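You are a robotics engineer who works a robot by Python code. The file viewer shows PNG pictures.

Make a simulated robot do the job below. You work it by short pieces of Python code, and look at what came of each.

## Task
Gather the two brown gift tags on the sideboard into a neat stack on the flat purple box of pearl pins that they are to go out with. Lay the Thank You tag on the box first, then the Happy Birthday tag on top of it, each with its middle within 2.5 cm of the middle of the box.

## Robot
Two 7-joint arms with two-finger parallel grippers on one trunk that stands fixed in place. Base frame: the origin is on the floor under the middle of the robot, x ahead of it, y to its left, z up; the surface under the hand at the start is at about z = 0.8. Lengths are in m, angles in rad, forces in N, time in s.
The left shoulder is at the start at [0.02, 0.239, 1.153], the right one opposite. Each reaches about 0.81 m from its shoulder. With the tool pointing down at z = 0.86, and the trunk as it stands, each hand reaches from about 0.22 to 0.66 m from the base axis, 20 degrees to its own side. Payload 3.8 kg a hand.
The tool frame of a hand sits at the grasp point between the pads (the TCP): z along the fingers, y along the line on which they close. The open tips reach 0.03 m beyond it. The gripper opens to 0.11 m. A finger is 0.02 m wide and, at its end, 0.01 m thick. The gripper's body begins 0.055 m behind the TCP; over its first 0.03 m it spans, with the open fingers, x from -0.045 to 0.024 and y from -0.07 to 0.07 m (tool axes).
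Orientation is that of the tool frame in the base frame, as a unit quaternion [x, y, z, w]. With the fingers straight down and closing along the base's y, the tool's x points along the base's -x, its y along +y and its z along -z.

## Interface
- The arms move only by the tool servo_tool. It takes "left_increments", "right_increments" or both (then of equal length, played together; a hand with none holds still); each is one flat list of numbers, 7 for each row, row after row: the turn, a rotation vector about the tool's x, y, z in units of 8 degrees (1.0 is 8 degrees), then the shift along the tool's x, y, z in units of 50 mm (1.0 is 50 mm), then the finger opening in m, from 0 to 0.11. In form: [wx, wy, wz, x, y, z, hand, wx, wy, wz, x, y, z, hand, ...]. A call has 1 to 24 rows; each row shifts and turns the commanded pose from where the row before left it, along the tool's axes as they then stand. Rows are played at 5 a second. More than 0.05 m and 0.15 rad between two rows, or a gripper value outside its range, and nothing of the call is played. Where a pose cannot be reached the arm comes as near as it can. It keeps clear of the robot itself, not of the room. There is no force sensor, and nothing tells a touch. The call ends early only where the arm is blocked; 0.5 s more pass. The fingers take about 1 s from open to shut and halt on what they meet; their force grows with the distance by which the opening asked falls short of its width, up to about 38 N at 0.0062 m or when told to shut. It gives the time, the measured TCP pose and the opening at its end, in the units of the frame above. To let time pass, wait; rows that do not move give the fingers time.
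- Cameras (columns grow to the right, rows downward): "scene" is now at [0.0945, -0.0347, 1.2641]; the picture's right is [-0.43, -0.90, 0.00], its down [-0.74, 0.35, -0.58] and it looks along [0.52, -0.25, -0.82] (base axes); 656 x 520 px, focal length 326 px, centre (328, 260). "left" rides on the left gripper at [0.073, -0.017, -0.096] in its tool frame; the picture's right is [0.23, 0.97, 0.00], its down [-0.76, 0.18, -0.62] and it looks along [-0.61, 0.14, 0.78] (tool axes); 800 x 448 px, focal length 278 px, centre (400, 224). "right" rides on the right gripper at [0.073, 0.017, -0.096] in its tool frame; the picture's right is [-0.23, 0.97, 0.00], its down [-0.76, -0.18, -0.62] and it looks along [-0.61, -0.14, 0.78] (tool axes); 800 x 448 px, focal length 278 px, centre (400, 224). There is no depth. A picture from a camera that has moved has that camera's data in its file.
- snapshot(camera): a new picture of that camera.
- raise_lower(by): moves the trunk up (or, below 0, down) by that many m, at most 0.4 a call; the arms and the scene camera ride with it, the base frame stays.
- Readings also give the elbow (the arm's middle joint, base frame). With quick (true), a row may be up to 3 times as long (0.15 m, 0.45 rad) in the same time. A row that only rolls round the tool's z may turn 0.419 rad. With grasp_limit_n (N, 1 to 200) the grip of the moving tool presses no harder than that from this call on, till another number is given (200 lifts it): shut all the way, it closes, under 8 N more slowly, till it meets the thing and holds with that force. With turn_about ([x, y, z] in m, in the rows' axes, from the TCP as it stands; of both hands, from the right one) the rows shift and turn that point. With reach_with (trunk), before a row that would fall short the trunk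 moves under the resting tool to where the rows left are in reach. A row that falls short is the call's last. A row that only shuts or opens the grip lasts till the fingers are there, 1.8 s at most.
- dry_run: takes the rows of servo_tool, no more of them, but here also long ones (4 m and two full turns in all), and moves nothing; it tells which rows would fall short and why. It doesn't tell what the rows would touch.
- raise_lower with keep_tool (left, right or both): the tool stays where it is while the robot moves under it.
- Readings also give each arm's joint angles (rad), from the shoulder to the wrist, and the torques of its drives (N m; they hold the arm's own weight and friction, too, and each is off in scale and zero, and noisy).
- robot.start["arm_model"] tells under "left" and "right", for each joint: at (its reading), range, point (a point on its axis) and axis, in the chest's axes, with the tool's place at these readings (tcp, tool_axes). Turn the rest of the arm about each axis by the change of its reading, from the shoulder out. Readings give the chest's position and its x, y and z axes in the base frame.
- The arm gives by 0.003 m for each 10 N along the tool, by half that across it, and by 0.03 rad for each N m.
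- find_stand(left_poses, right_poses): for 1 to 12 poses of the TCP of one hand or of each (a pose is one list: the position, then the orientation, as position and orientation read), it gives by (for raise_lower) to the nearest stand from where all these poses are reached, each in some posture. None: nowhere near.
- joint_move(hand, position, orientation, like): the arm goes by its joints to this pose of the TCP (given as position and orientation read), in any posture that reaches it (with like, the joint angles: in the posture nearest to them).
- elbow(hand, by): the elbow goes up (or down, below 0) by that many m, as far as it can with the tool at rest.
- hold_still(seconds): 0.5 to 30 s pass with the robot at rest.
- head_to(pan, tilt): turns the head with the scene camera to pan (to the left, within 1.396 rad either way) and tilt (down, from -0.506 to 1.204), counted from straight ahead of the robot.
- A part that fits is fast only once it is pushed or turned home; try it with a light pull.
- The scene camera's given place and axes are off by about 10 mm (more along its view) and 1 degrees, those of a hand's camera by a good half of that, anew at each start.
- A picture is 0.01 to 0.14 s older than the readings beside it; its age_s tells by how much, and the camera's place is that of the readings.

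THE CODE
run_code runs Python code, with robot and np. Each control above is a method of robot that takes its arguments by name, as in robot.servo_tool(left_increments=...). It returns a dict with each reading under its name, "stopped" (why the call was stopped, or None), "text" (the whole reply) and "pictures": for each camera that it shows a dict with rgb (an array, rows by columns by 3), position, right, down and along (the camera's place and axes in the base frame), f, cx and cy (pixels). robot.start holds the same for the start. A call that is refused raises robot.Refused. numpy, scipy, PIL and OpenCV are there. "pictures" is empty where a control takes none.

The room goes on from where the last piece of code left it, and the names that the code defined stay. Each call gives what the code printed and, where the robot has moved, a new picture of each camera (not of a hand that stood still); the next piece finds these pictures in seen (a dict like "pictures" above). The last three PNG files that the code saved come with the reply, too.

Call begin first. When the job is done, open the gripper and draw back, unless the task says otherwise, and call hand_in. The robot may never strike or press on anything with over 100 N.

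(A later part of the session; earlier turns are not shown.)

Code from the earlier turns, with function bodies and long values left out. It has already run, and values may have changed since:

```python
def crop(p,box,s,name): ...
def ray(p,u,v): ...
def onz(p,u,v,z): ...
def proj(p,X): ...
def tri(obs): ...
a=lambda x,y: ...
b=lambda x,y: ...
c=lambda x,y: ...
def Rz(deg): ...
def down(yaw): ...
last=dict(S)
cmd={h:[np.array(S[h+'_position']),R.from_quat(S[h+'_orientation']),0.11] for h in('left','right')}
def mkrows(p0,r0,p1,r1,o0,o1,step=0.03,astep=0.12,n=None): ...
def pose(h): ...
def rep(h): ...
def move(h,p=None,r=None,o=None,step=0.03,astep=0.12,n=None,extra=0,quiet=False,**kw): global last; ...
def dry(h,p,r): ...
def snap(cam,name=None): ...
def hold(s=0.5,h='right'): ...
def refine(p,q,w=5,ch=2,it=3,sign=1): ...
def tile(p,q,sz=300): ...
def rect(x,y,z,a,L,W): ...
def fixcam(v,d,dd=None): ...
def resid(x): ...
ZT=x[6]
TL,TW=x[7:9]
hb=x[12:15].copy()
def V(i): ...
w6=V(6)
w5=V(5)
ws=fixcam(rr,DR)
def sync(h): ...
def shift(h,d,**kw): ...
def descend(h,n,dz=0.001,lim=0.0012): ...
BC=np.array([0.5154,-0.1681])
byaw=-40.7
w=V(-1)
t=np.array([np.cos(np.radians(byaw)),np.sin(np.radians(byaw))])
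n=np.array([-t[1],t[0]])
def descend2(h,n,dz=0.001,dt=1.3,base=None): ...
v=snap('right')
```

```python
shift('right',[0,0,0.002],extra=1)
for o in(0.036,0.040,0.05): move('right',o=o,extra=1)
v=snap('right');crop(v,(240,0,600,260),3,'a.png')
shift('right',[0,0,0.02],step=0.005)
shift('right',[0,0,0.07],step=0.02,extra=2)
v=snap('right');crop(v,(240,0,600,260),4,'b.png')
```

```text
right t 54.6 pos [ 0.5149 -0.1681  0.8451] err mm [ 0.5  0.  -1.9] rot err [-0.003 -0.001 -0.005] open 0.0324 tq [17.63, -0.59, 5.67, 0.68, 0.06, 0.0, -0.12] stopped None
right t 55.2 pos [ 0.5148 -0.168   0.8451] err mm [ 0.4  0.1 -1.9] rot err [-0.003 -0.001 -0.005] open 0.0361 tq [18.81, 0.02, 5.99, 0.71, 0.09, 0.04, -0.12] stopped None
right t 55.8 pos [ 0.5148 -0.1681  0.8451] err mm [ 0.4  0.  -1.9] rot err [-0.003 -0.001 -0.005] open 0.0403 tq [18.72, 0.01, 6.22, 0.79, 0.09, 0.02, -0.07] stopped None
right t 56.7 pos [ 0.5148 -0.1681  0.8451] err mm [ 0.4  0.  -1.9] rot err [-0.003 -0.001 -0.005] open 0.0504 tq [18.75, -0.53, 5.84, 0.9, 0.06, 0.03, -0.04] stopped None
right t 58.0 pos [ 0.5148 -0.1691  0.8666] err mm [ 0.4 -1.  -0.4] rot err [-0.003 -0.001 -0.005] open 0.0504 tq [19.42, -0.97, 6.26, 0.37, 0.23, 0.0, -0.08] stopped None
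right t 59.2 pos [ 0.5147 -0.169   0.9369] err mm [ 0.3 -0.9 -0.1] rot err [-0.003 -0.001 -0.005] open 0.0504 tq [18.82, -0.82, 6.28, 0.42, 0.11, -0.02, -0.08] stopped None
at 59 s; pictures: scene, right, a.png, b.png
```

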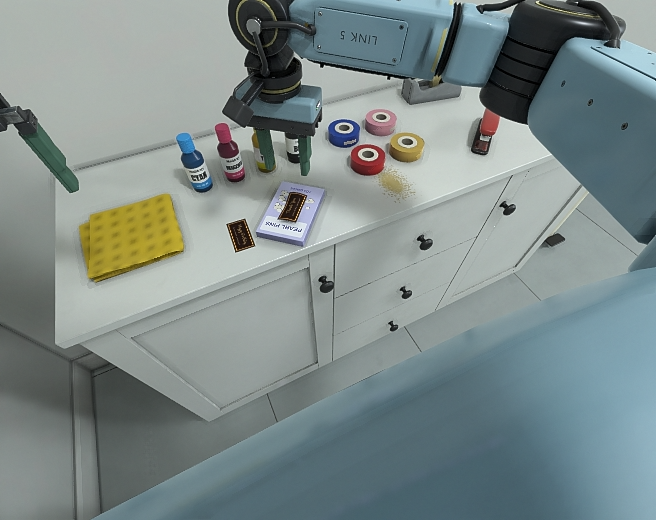

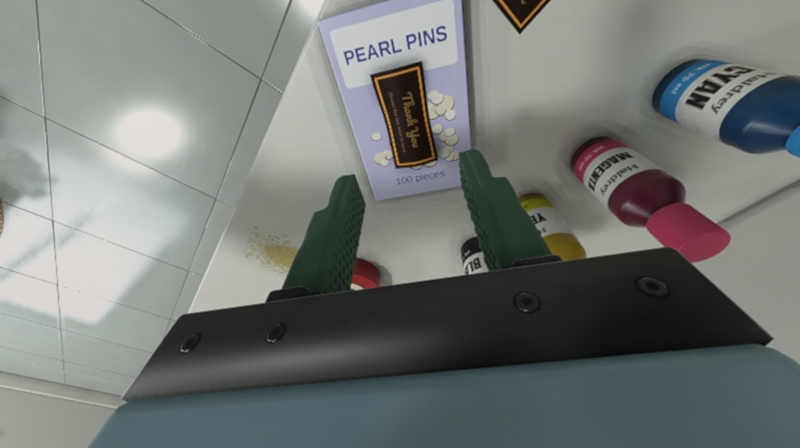

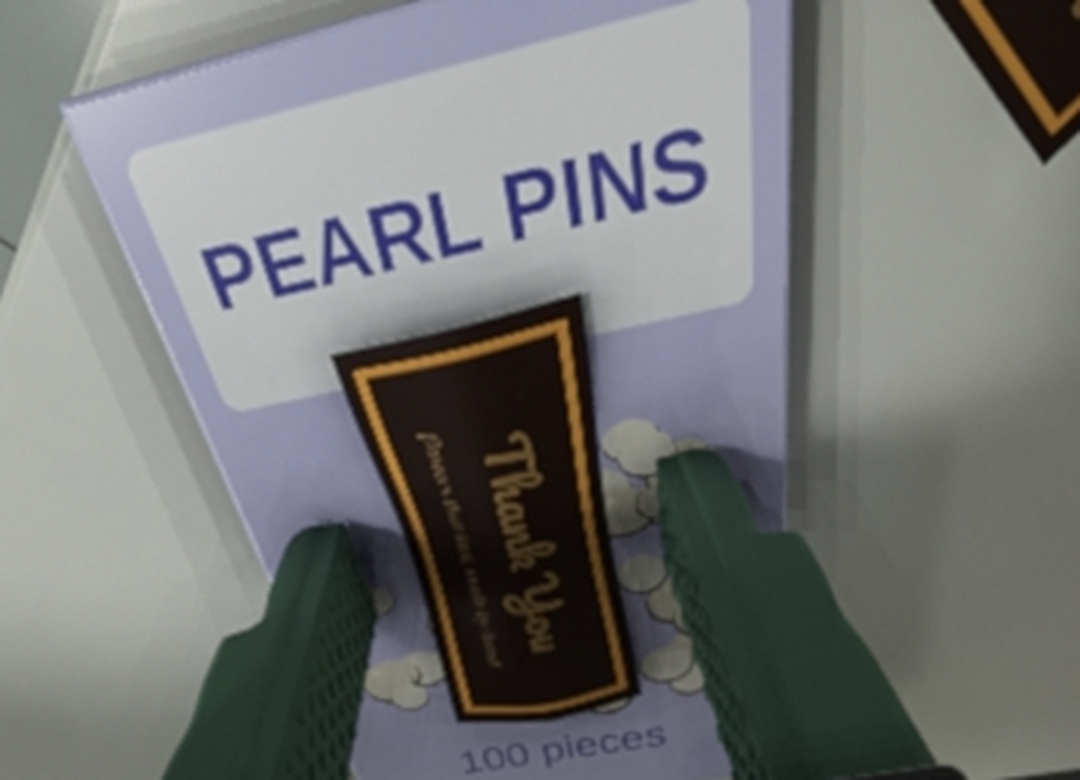

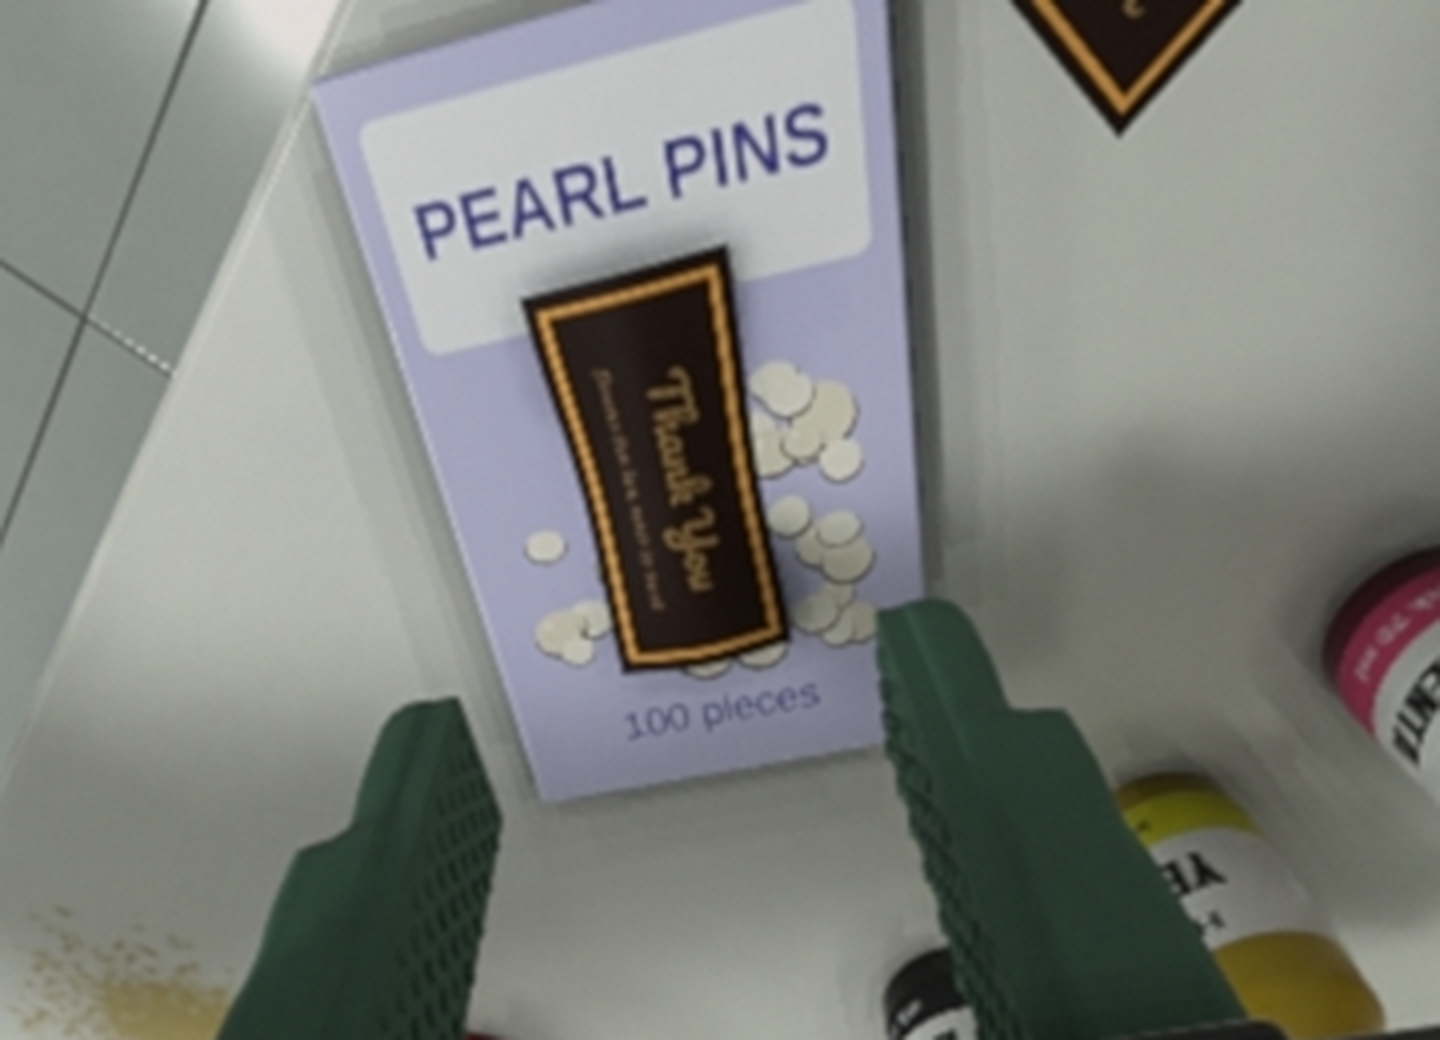

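```python
hold(4)
v=snap('right');crop(v,(300,0,520,220),5,'a.png')
tt=np.r_[t,0];nn=np.r_[n,0]
move('right',np.r_[BC,0.885]-tt*0.075,down(byaw),o=0.11,step=0.02,extra=2)
v=snap('right');crop(v,(300,100,560,300),5,'b.png')
```

```text
right t 63.2 pos [ 0.5148 -0.1688  0.9366] err mm [ 0.4 -0.7 -0.4] rot err [-0.003 -0.001 -0.005] open 0.0504 tq [18.8, -0.23, 5.95, -0.04, 0.12, 0.0, -0.04] stopped None
right t 64.7 pos [ 0.4605 -0.1198  0.883 ] err mm [ 2.  -0.6 -2. ] rot err [-0.003  0.003 -0.005] open 0.1099 tq [17.67, 0.08, 6.56, 0.7, 0.17, -0.07, -0.12] stopped None
at 65 s; pictures: scene, right, a.png, b.png
```

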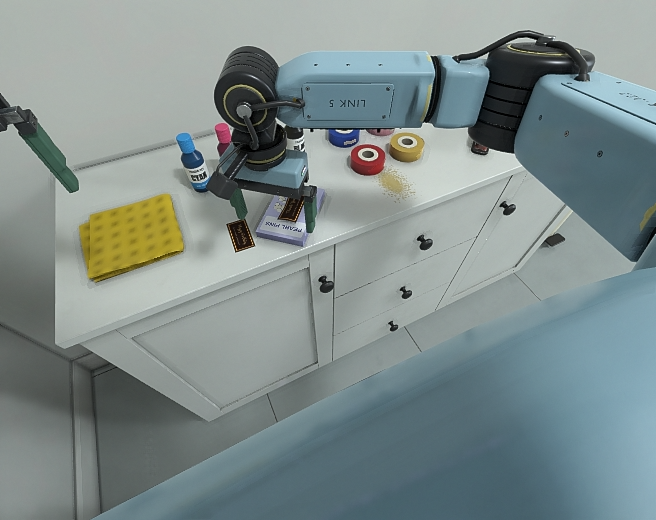

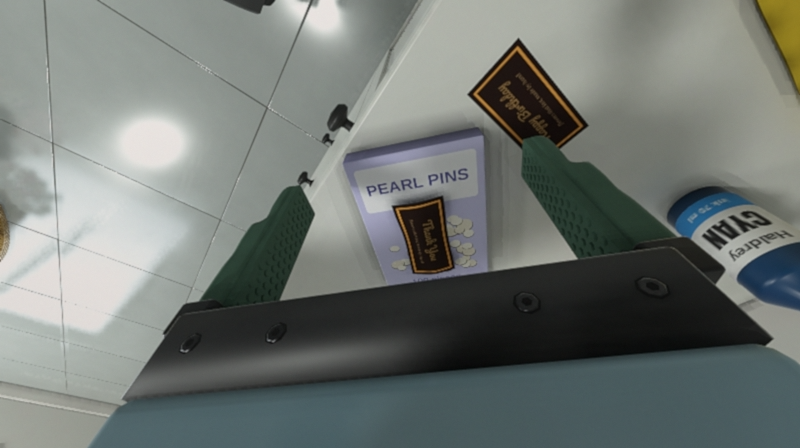

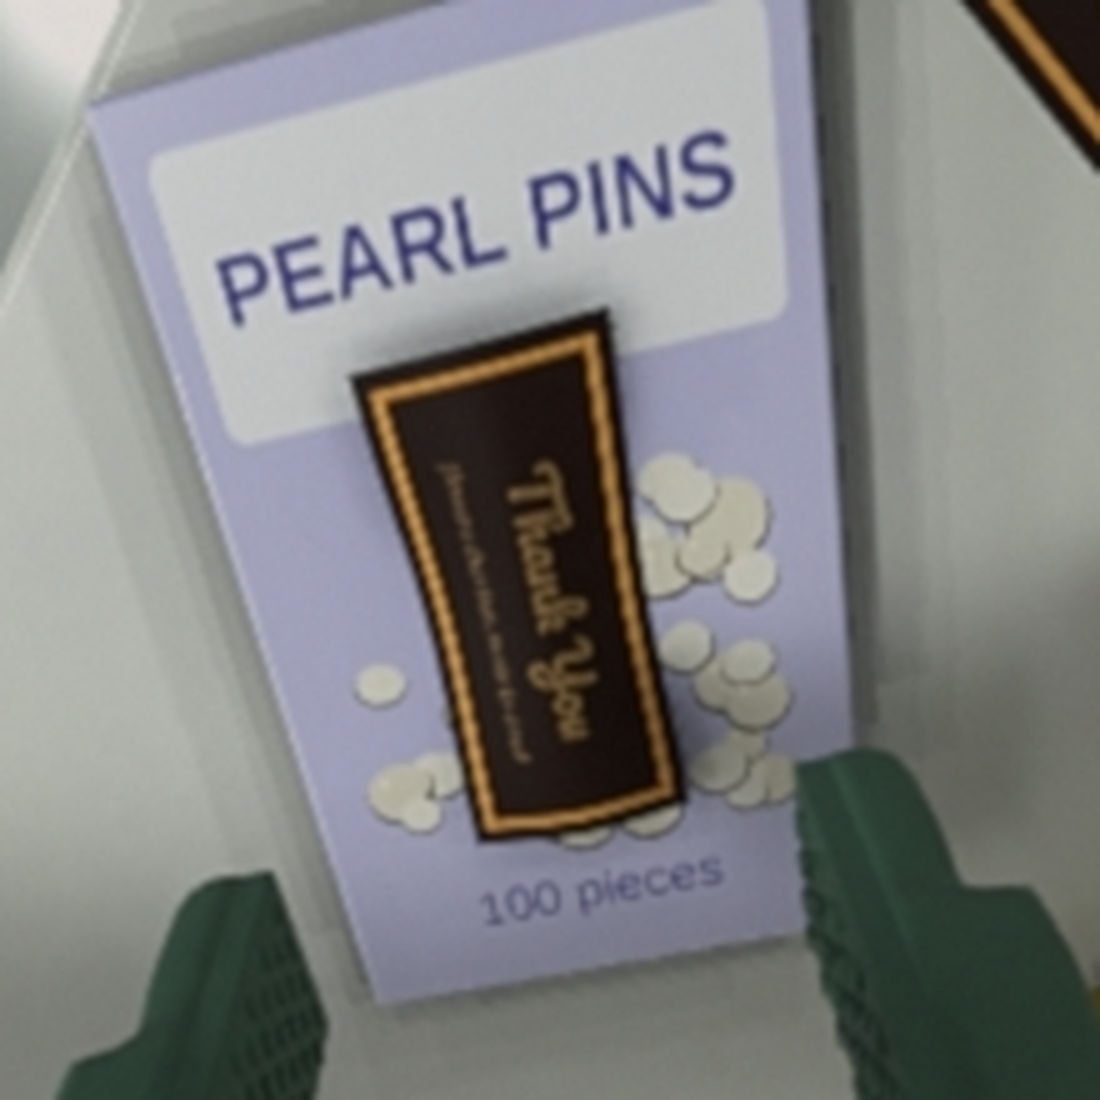

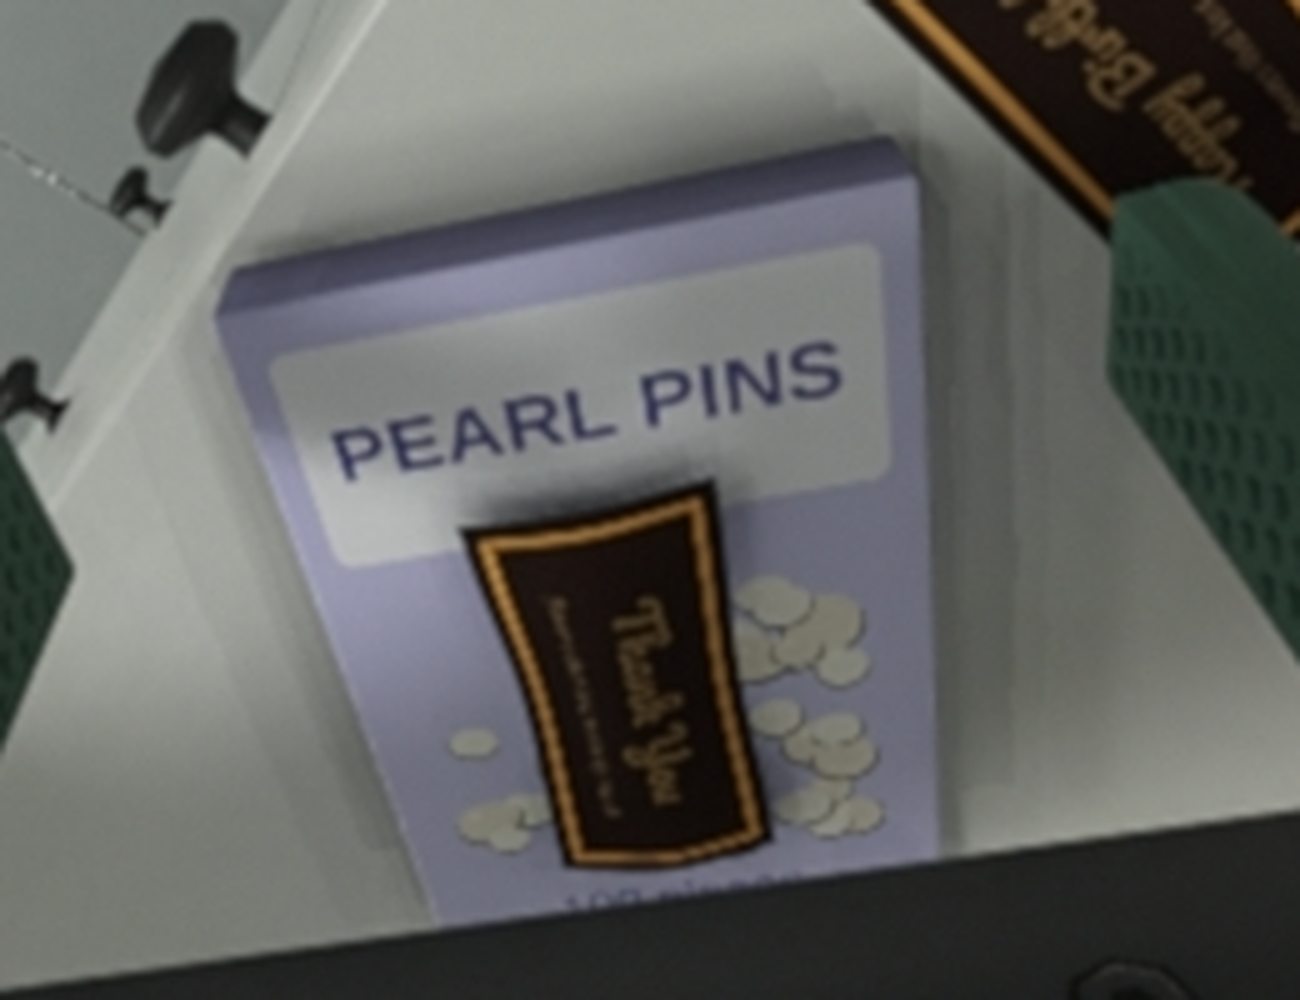

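```python
w=V(-1)
Q=np.array([onz(w,300+u/5,100+v_/5,0.8178) for u,v_ in[(461,530),(714,479),(773,840),(567,868)]]);print(Q,Q.mean(0))
Q2=np.array([onz(w,300+u/5,100+v_/5,0.8175) for u,v_ in[(216,318),(918,175)]]);print(Q2)
move('right',np.r_[BC,0.88]+[-0.0005,0.0005,0],down(byaw),o=0.002,step=0.02,extra=3)
shift('right',[0,0,-0.025],step=0.006,extra=1)
descend2('right',14,dt=2.8)
v=snap('right');crop(v,(300,60,520,260),5,'a.png')
hold(1.5)
shift('right',[0,0,0.012],step=0.003,extra=1)
move('right',np.r_[BC,0.885],step=0.01)
move('right',np.r_[BC,0.885]-tt*0.075,down(byaw),o=0.11,step=0.02,extra=2)
v=snap('right');crop(v,(300,100,560,300),5,'b.png')
```

```text
[[ 0.4776 -0.1605  0.8178]
 [ 0.5008 -0.1327  0.8178]
 [ 0.5569 -0.1813  0.8178]
 [ 0.5332 -0.2079  0.8178]] [ 0.5171 -0.1706  0.8178]
[[ 0.4337 -0.1523  0.8175]
 [ 0.4921 -0.0865  0.8175]]
right t 66.6 pos [ 0.5177 -0.1692  0.8789] err mm [ 2.8 -1.6 -1.1] rot err [-0.004  0.001 -0.005] open 0.0858 tq [18.83, 0.0, 6.38, 0.95, 0.16, 0.11, -0.06] stopped None
right t 68.5 pos [ 0.5169 -0.1692  0.854 ] err mm [ 2.  -1.6 -1. ] rot err [-0.003  0.003 -0.005] open 0.0558 tq [19.24, -0.21, 5.87, 1.22, 0.05, -0.02, -0.06] stopped None
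cmd 0.8540 z 0.8521 [ 0.5173 -0.1691] [-0.003  0.003 -0.005] [19.08, -0.46, 6.42, 0.31, 0.14, 0.07, -0.09]
cmd 0.8530 z 0.8521 [ 0.5173 -0.1691] [-0.003  0.003 -0.005] [18.35, 0.01, 5.99, 0.87, 0.08, -0.01, -0.1]
cmd 0.8520 z 0.8509 [ 0.5167 -0.1687] [-0.003  0.003 -0.005] [18.7, 0.12, 5.89, 0.66, 0.13, 0.04, -0.12]
cmd 0.8510 z 0.8501 [ 0.5168 -0.1682] [-0.002  0.001 -0.005] [17.07, 0.28, 5.58, 1.04, 0.16, -0.02, -0.05]
cmd 0.8500 z 0.8485 [ 0.5146 -0.1691] [-0.002  0.001 -0.005] [17.11, -0.2, 4.92, -0.01, 0.05, 0.07, -0.1]
cmd 0.8490 z 0.8482 [ 0.5147 -0.1686] [-0.004  0.001 -0.005] [17.23, 0.3, 5.42, 0.9, 0.11, -0.09, -0.04]
cmd 0.8480 z 0.8481 [ 0.516  -0.1676] [-0.002  0.001 -0.005] [16.76, -0.51, 5.36, 0.35, 0.1, 0.06, -0.05]
cmd 0.8470 z 0.8477 [ 0.516  -0.1676] [-0.002  0.001 -0.005] [16.77, -0.75, 5.26, 0.25, -0.01, -0.05, -0.09]
cmd 0.8460 z 0.8476 [ 0.5161 -0.1676] [-0.002  0.001 -0.005] [16.48, -0.55, 4.89, 0.44, 0.15, 0.03, -0.06]
cmd 0.8450 z 0.8457 [ 0.5154 -0.1688] [-0.003 -0.001 -0.005] [14.64, 0.9, 4.81, 0.58, 0.05, 0.11, -0.05]
cmd 0.8440 z 0.8457 [ 0.5153 -0.169 ] [-0.003 -0.001 -0.005] [14.82, 0.78, 3.35, 0.36, 0.09, 0.1, -0.04]
cmd 0.8430 z 0.8456 [ 0.5156 -0.1689] [-0.003 -0.001 -0.007] [13.78, -0.62, 3.24, 0.38, 0.04, -0.13, 0.0]
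right t 78.2 pos [ 0.5153 -0.1684  0.8478] err mm [ 0.4 -0.8  4.8] rot err [ 0.     0.    -0.005] open 0.0 tq [13.49, -0.05, 3.5, 0.34, 0.06, 0.0, -0.03] stopped None
right t 79.3 pos [ 0.5161 -0.1674  0.8542] err mm [ 1.2  0.2 -0.8] rot err [-0.001  0.003 -0.005] open 0.0 tq [19.18, -0.45, 5.85, 0.75, 0.15, 0.1, -0.07] stopped None
right t 80.6 pos [ 0.5164 -0.1678  0.8855] err mm [1.  0.3 0.5] rot err [-0.003  0.003 -0.005] open 0.0 tq [19.26, -0.39, 5.94, 0.9, 0.06, 0.0, -0.06] stopped None
right t 81.9 pos [ 0.457  -0.1183  0.8845] err mm [-1.5  0.9 -0.5] rot err [-0.003 -0.003 -0.006] open 0.1099 tq [17.11, -0.21, 6.41, 0.97, 0.19, 0.05, -0.08] stopped None
at 82 s; pictures: scene, right, a.png, b.png
```

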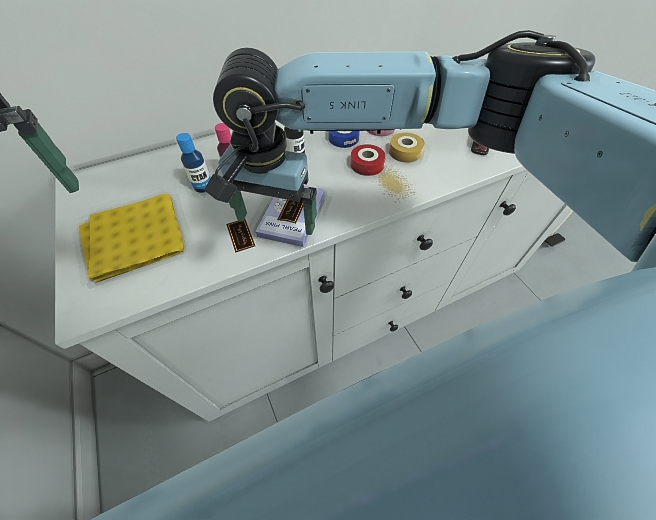

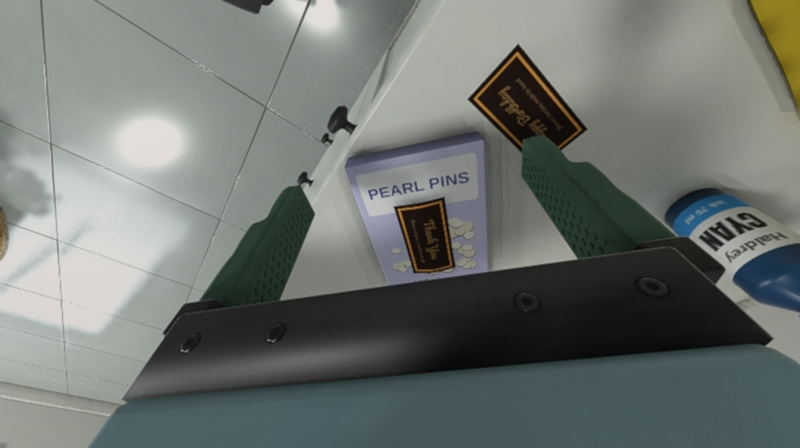

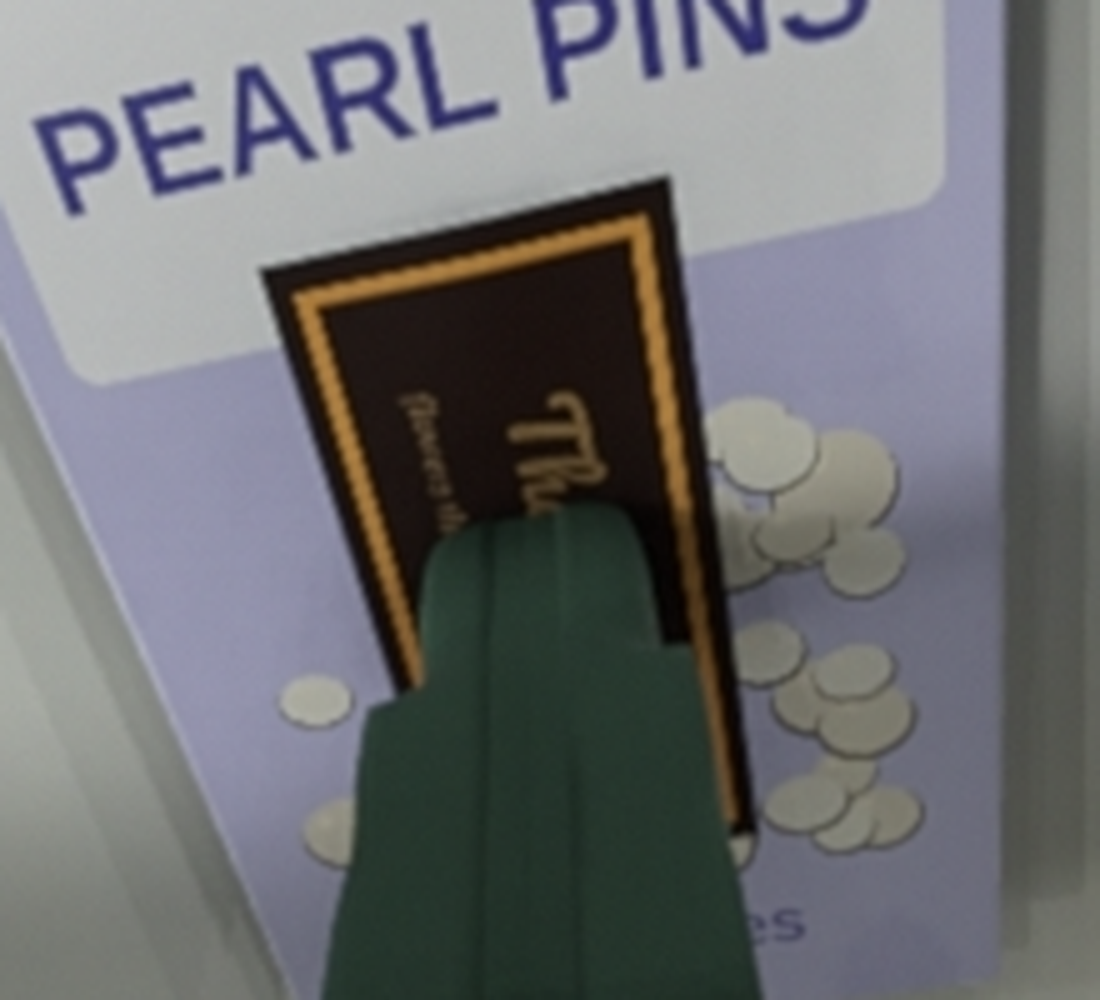

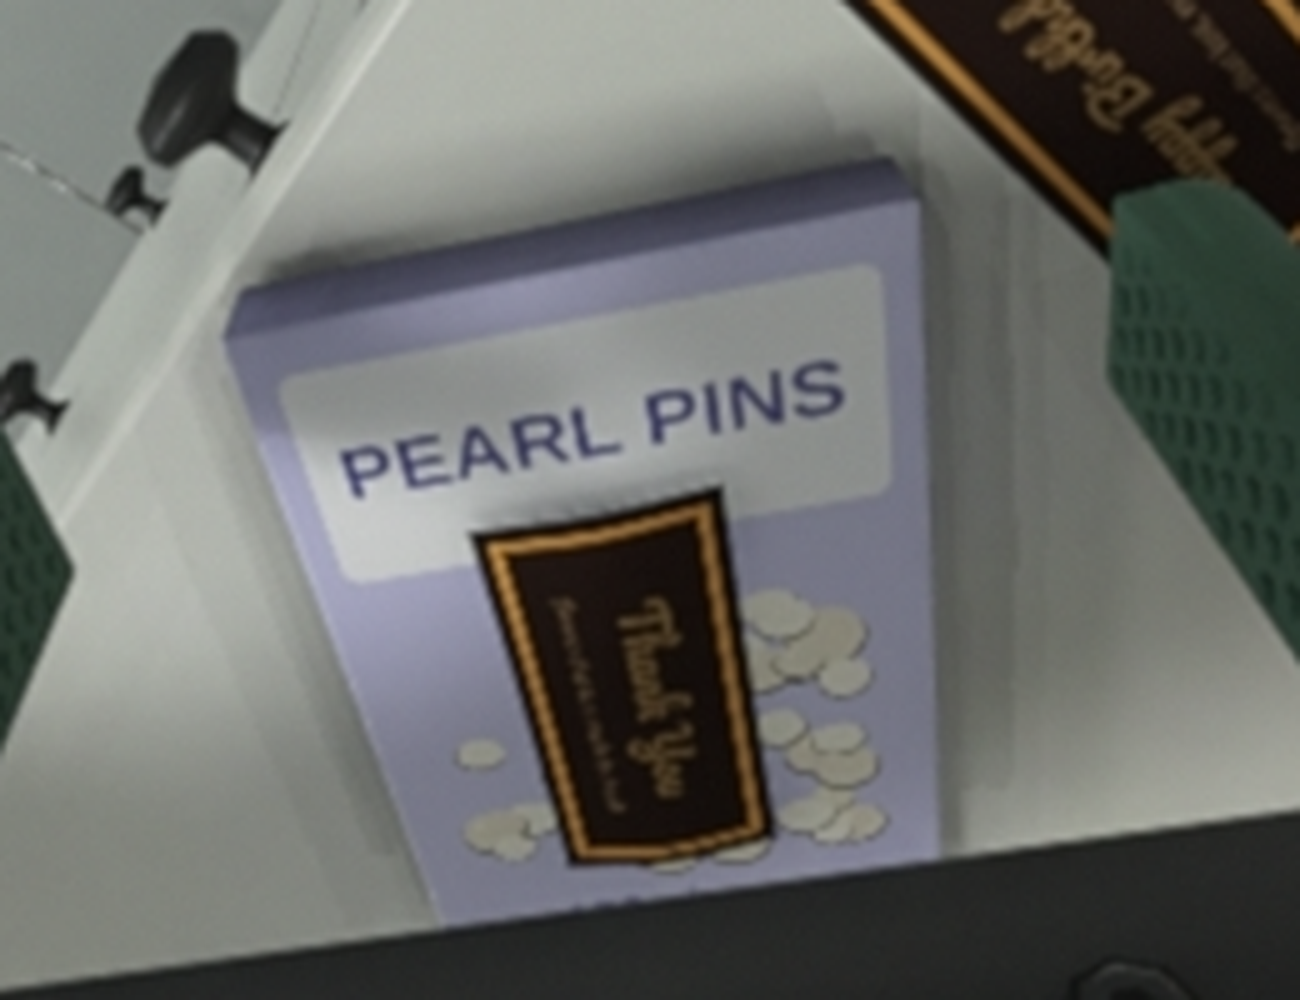

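```python
sync('right')
move('right',[hb[0]+0.004,hb[1],0.885],down(np.degrees(hb[2])),o=0.05,step=0.02,astep=0.08,extra=3)
move('right',extra=4)
v=snap('right');w=V(-1)
T=rect(*hb[:2],ZT,hb[2],TL,TW);q=refine(w,[proj(w,X) for X in T],w=7,it=4)
Q=np.array([onz(w,*x,ZT) for x in q]);print(Q,Q.mean(0),np.degrees(np.arctan2(*(Q[2]+Q[3]-Q[0]-Q[1])[1::-1])))
crop(v,(240,20,560,260),4,'a.png')
```

```text
right t 84.8 pos [ 0.5185 -0.0627  0.8862] err mm [ 2.8 -0.3  1.2] rot err [-0.002  0.006  0.006] open 0.0684 tq [19.92, -0.82, 5.69, 0.71, 0.11, 0.05, -0.13] stopped None
right t 86.1 pos [ 0.5185 -0.0629  0.8862] err mm [ 2.8 -0.5  1.2] rot err [-0.002  0.006  0.006] open 0.0506 tq [20.04, -1.03, 5.98, 1.11, 0.13, 0.03, -0.06] stopped None
[[ 0.4737 -0.0758  0.8021]
 [ 0.4757 -0.0399  0.8021]
 [ 0.5478 -0.0442  0.8021]
 [ 0.5459 -0.0797  0.8021]] [ 0.5108 -0.0599  0.8021] -3.2519508636739
at 86 s; pictures: scene, right, a.png
```

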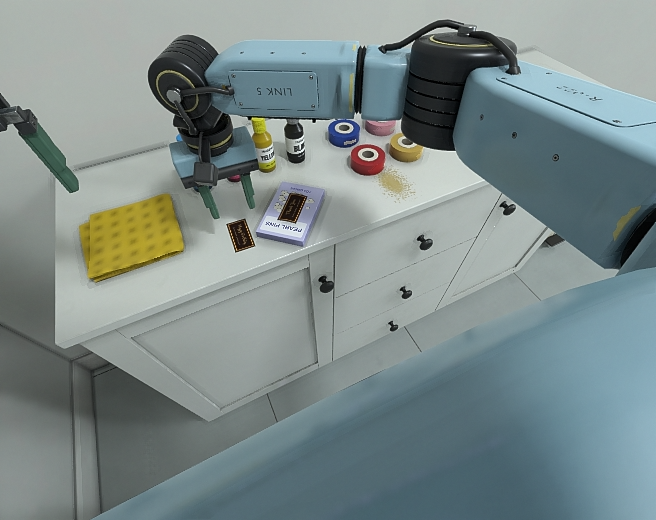

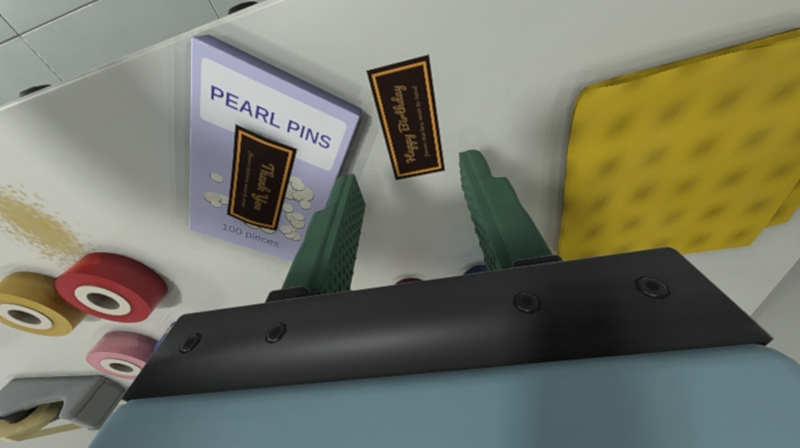

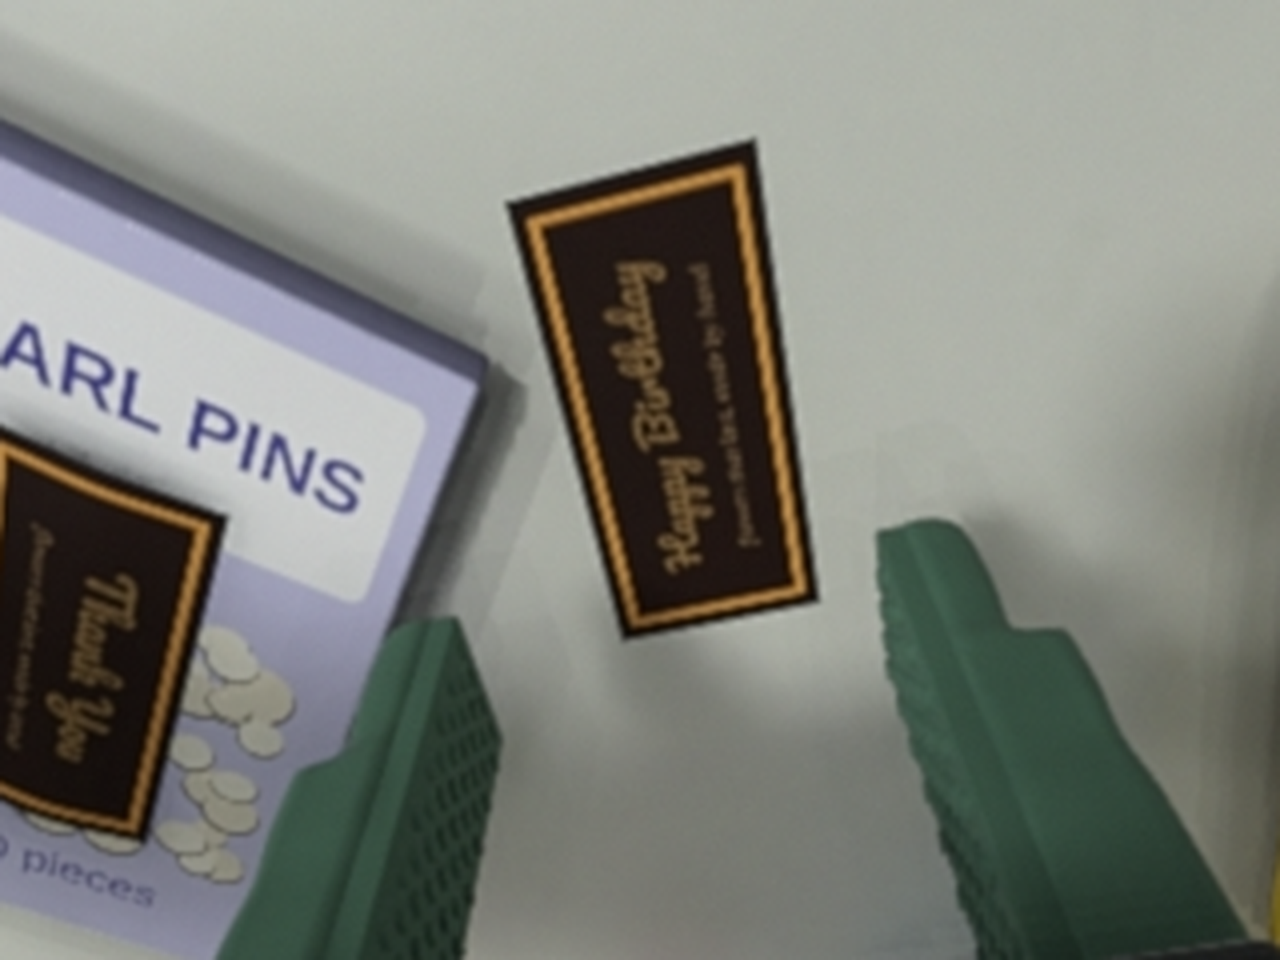

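```python
hbc=Q.mean(0)[:2];hyaw=-3.25;th=np.array([np.cos(np.radians(hyaw)),np.sin(np.radians(hyaw))])
g=hbc+0.009*th
sync('right')
move('right',[*g,0.856],down(hyaw),o=0.046,step=0.008,extra=3)
v=snap('right');crop(v,(280,60,560,260),4,'a.png');print(g)
```

```text
right t 87.6 pos [ 0.5193 -0.0609  0.8534] err mm [-0.5 -0.5 -2.6] rot err [ 0.002 -0.002 -0.003] open 0.0467 tq [20.0, -1.95, 6.09, 0.41, 0.07, 0.01, -0.02] stopped None
[ 0.5198 -0.0604]
at 88 s; pictures: scene, right, a.png
```

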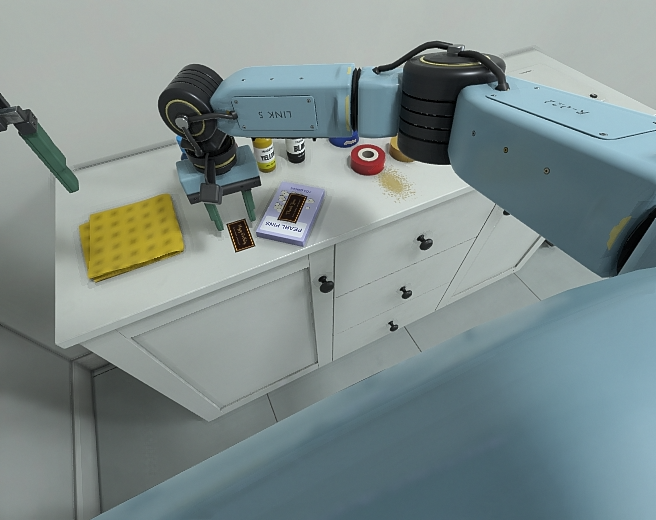

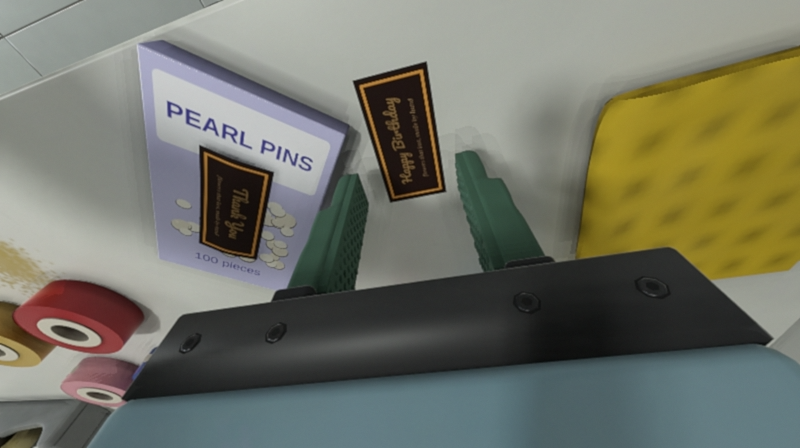

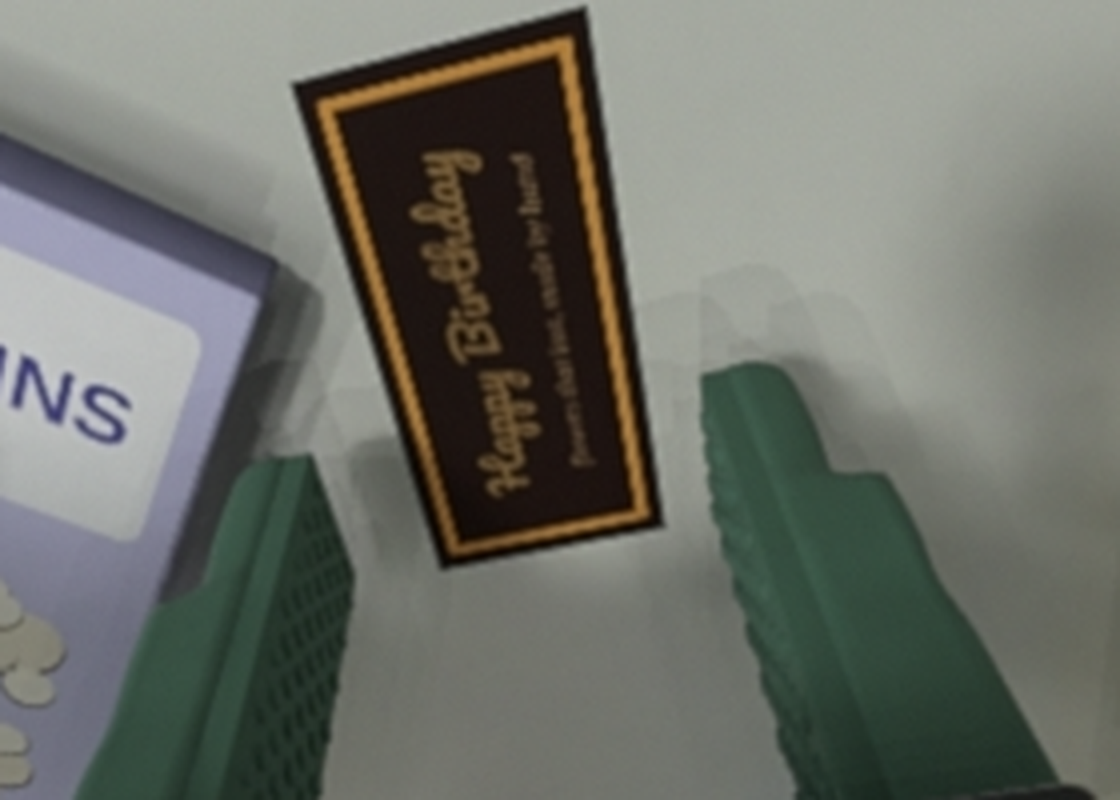

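```python
shift('right',[0,0.0003,-0.018],step=0.003,extra=2)
descend2('right',12,dt=1.8)
v=snap('right');crop(v,(280,60,560,260),4,'a.png')
```

```text
right t 89.5 pos [ 0.5193 -0.0617  0.8352] err mm [-0.5 -1.6 -2.8] rot err [ 0.002 -0.002 -0.003] open 0.0467 tq [19.55, -1.19, 5.91, 1.31, 0.03, 0.03, -0.05] stopped None
cmd 0.8370 z 0.8345 [ 0.5196 -0.062 ] [ 0.002 -0.002 -0.003] [19.44, -2.08, 5.53, 0.6, 0.04, -0.02, -0.01]
cmd 0.8360 z 0.8345 [ 0.5195 -0.0619] [ 0.002 -0.002 -0.003] [19.95, -1.73, 5.84, 0.39, 0.1, -0.04, -0.01]
cmd 0.8350 z 0.8340 [ 0.5203 -0.0619] [ 0.002 -0.002 -0.003] [19.61, -1.09, 5.57, 0.77, 0.09, -0.03, -0.07]
cmd 0.8340 z 0.8323 [ 0.5201 -0.0616] [ 0.002 -0.002 -0.003] [19.67, -1.76, 5.44, 0.62, 0.06, -0.03, -0.1]
cmd 0.8330 z 0.8300 [ 0.5204 -0.0615] [ 0.002 -0.002 -0.003] [19.21, -2.07, 5.49, 0.92, 0.04, 0.0, -0.11]
cmd 0.8320 z 0.8299 [ 0.5204 -0.0615] [ 0.002 -0.002 -0.003] [19.6, -1.24, 5.86, 0.92, 0.12, 0.02, -0.07]
cmd 0.8310 z 0.8297 [ 0.52   -0.0599] [ 0.002 -0.002 -0.003] [19.9, -1.82, 5.85, 0.67, 0.15, 0.11, -0.03]
cmd 0.8300 z 0.8296 [ 0.5202 -0.0599] [ 0.002 -0.    -0.003] [18.71, -1.52, 5.5, -0.24, -0.23, -0.15, -0.19]
cmd 0.8290 z 0.8296 [ 0.5204 -0.0594] [ 0.     0.    -0.003] [18.39, -1.69, 4.85, 0.23, -0.38, -0.52, -0.13]
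cmd 0.8280 z 0.8296 [ 0.5215 -0.0604] [ 0.     0.    -0.003] [15.74, 0.15, 3.73, -0.19, -0.4, -0.34, -0.14]
at 95 s; pictures: scene, right, a.png
```

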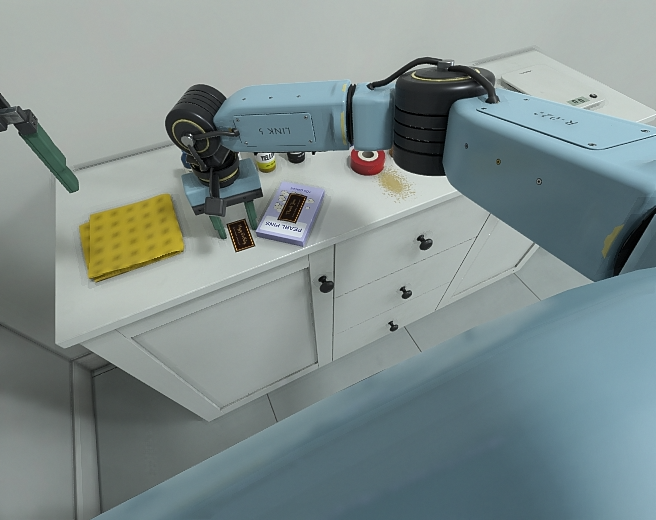

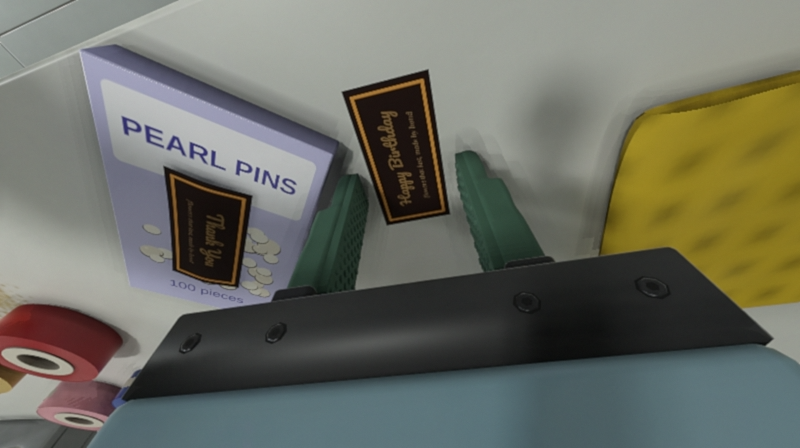

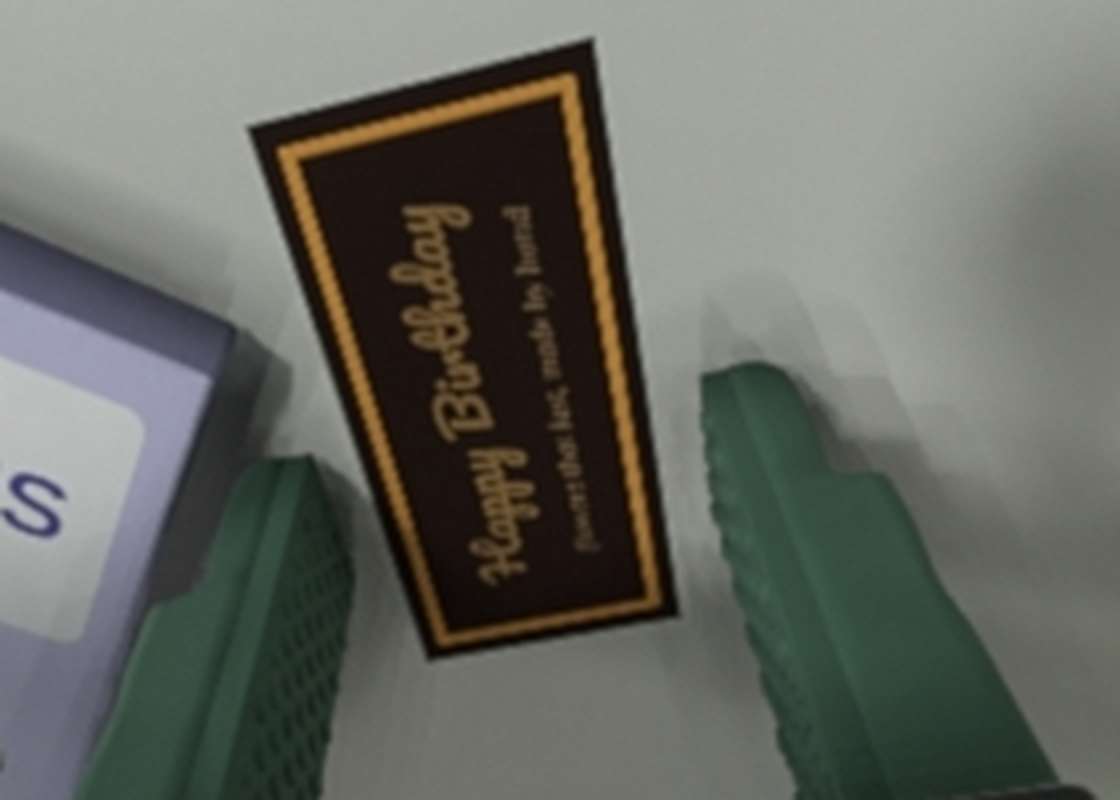

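```python
shift('right',[0,0,0.001],extra=1)
for o in (0.041,0.0365):
    move('right',o=o,extra=3)
v=snap('right');crop(v,(280,40,560,260),4,'a.png')
```

```text
right t 95.1 pos [ 0.5215 -0.0604  0.8296] err mm [ 1.7 -0.3  0.6] rot err [-0.    -0.002 -0.003] open 0.0468 tq [16.93, -0.21, 4.55, 0.72, -0.07, 0.01, -0.06] stopped None
right t 96.3 pos [ 0.5213 -0.0609  0.8296] err mm [ 1.5 -0.8  0.6] rot err [-0.    -0.004 -0.003] open 0.0409 tq [17.61, -1.38, 4.96, 0.38, -0.04, -0.22, -0.08] stopped None
right t 98.0 pos [ 0.5212 -0.0608  0.8296] err mm [ 1.4 -0.7  0.6] rot err [-0.    -0.004 -0.003] open 0.0374 tq [17.0, -1.33, 4.4, 0.89, 0.29, -0.06, -0.05] stopped None
at 98 s; pictures: scene, right, a.png
```

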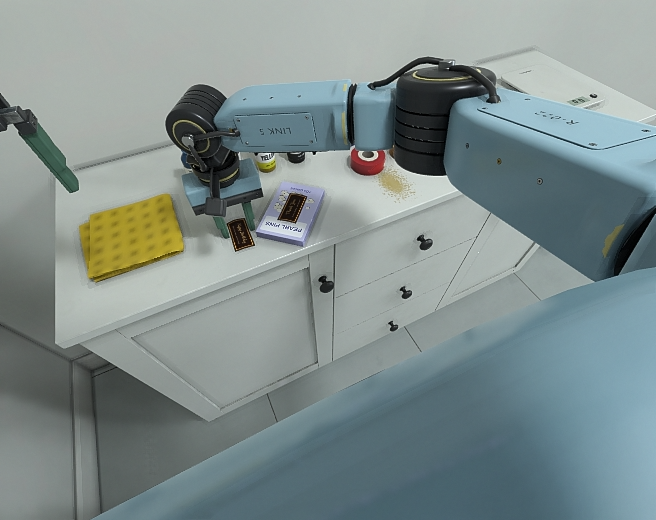

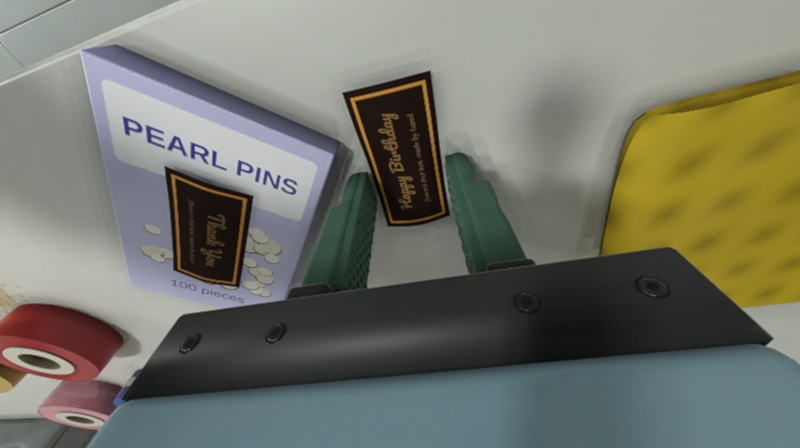

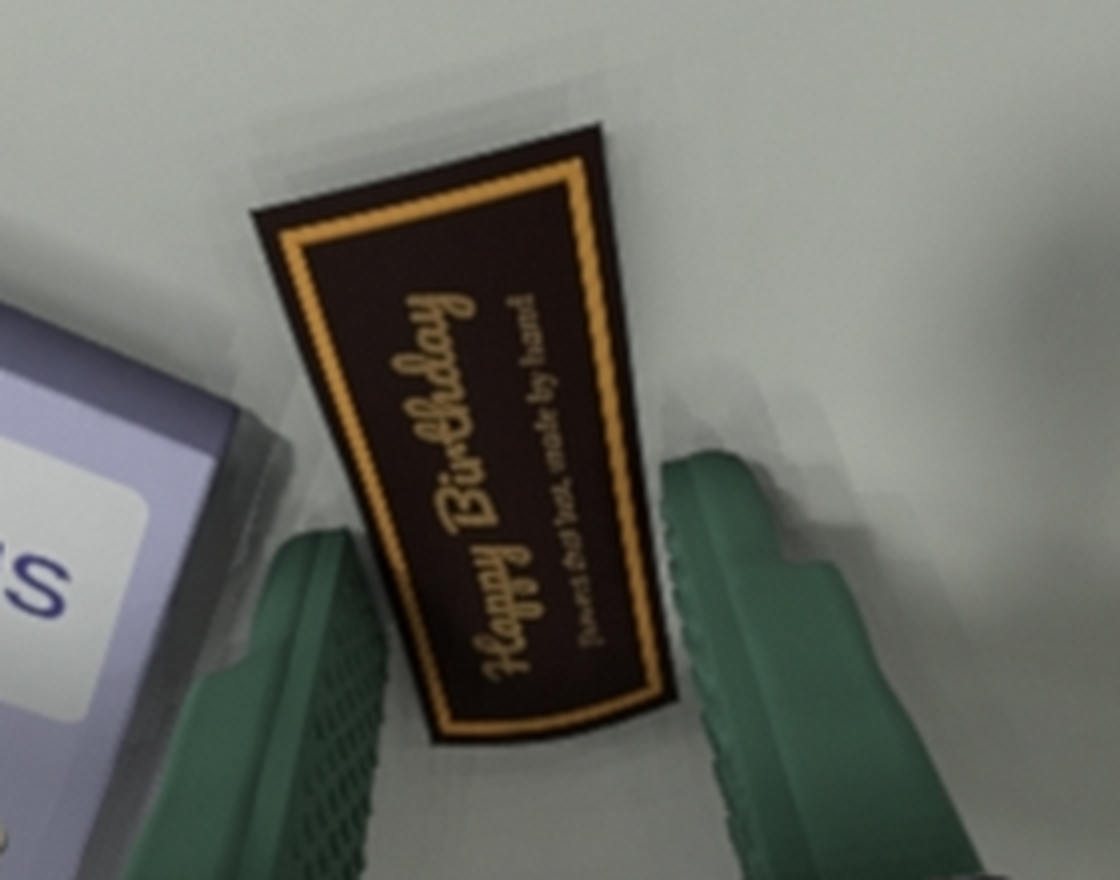

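```python
shift('right',[0,0,0.005],n=5,extra=2)
shift('right',[0,0,0.010],n=4,extra=2)
v=snap('right');crop(v,(280,40,560,260),4,'a.png')
```

```text
right t 99.5 pos [ 0.5194 -0.0619  0.832 ] err mm [-0.4 -1.8 -2. ] rot err [-0.    -0.002 -0.003] open 0.0368 tq [19.56, -1.34, 5.62, 0.65, 0.06, -0.01, -0.03] stopped None
right t 100.8 pos [ 0.5202 -0.0603  0.8418] err mm [ 0.4 -0.2 -2.2] rot err [-0.    -0.002 -0.003] open 0.0368 tq [19.52, -1.55, 5.54, 0.58, 0.05, 0.04, -0.1] stopped None
at 101 s; pictures: scene, right, a.png
```

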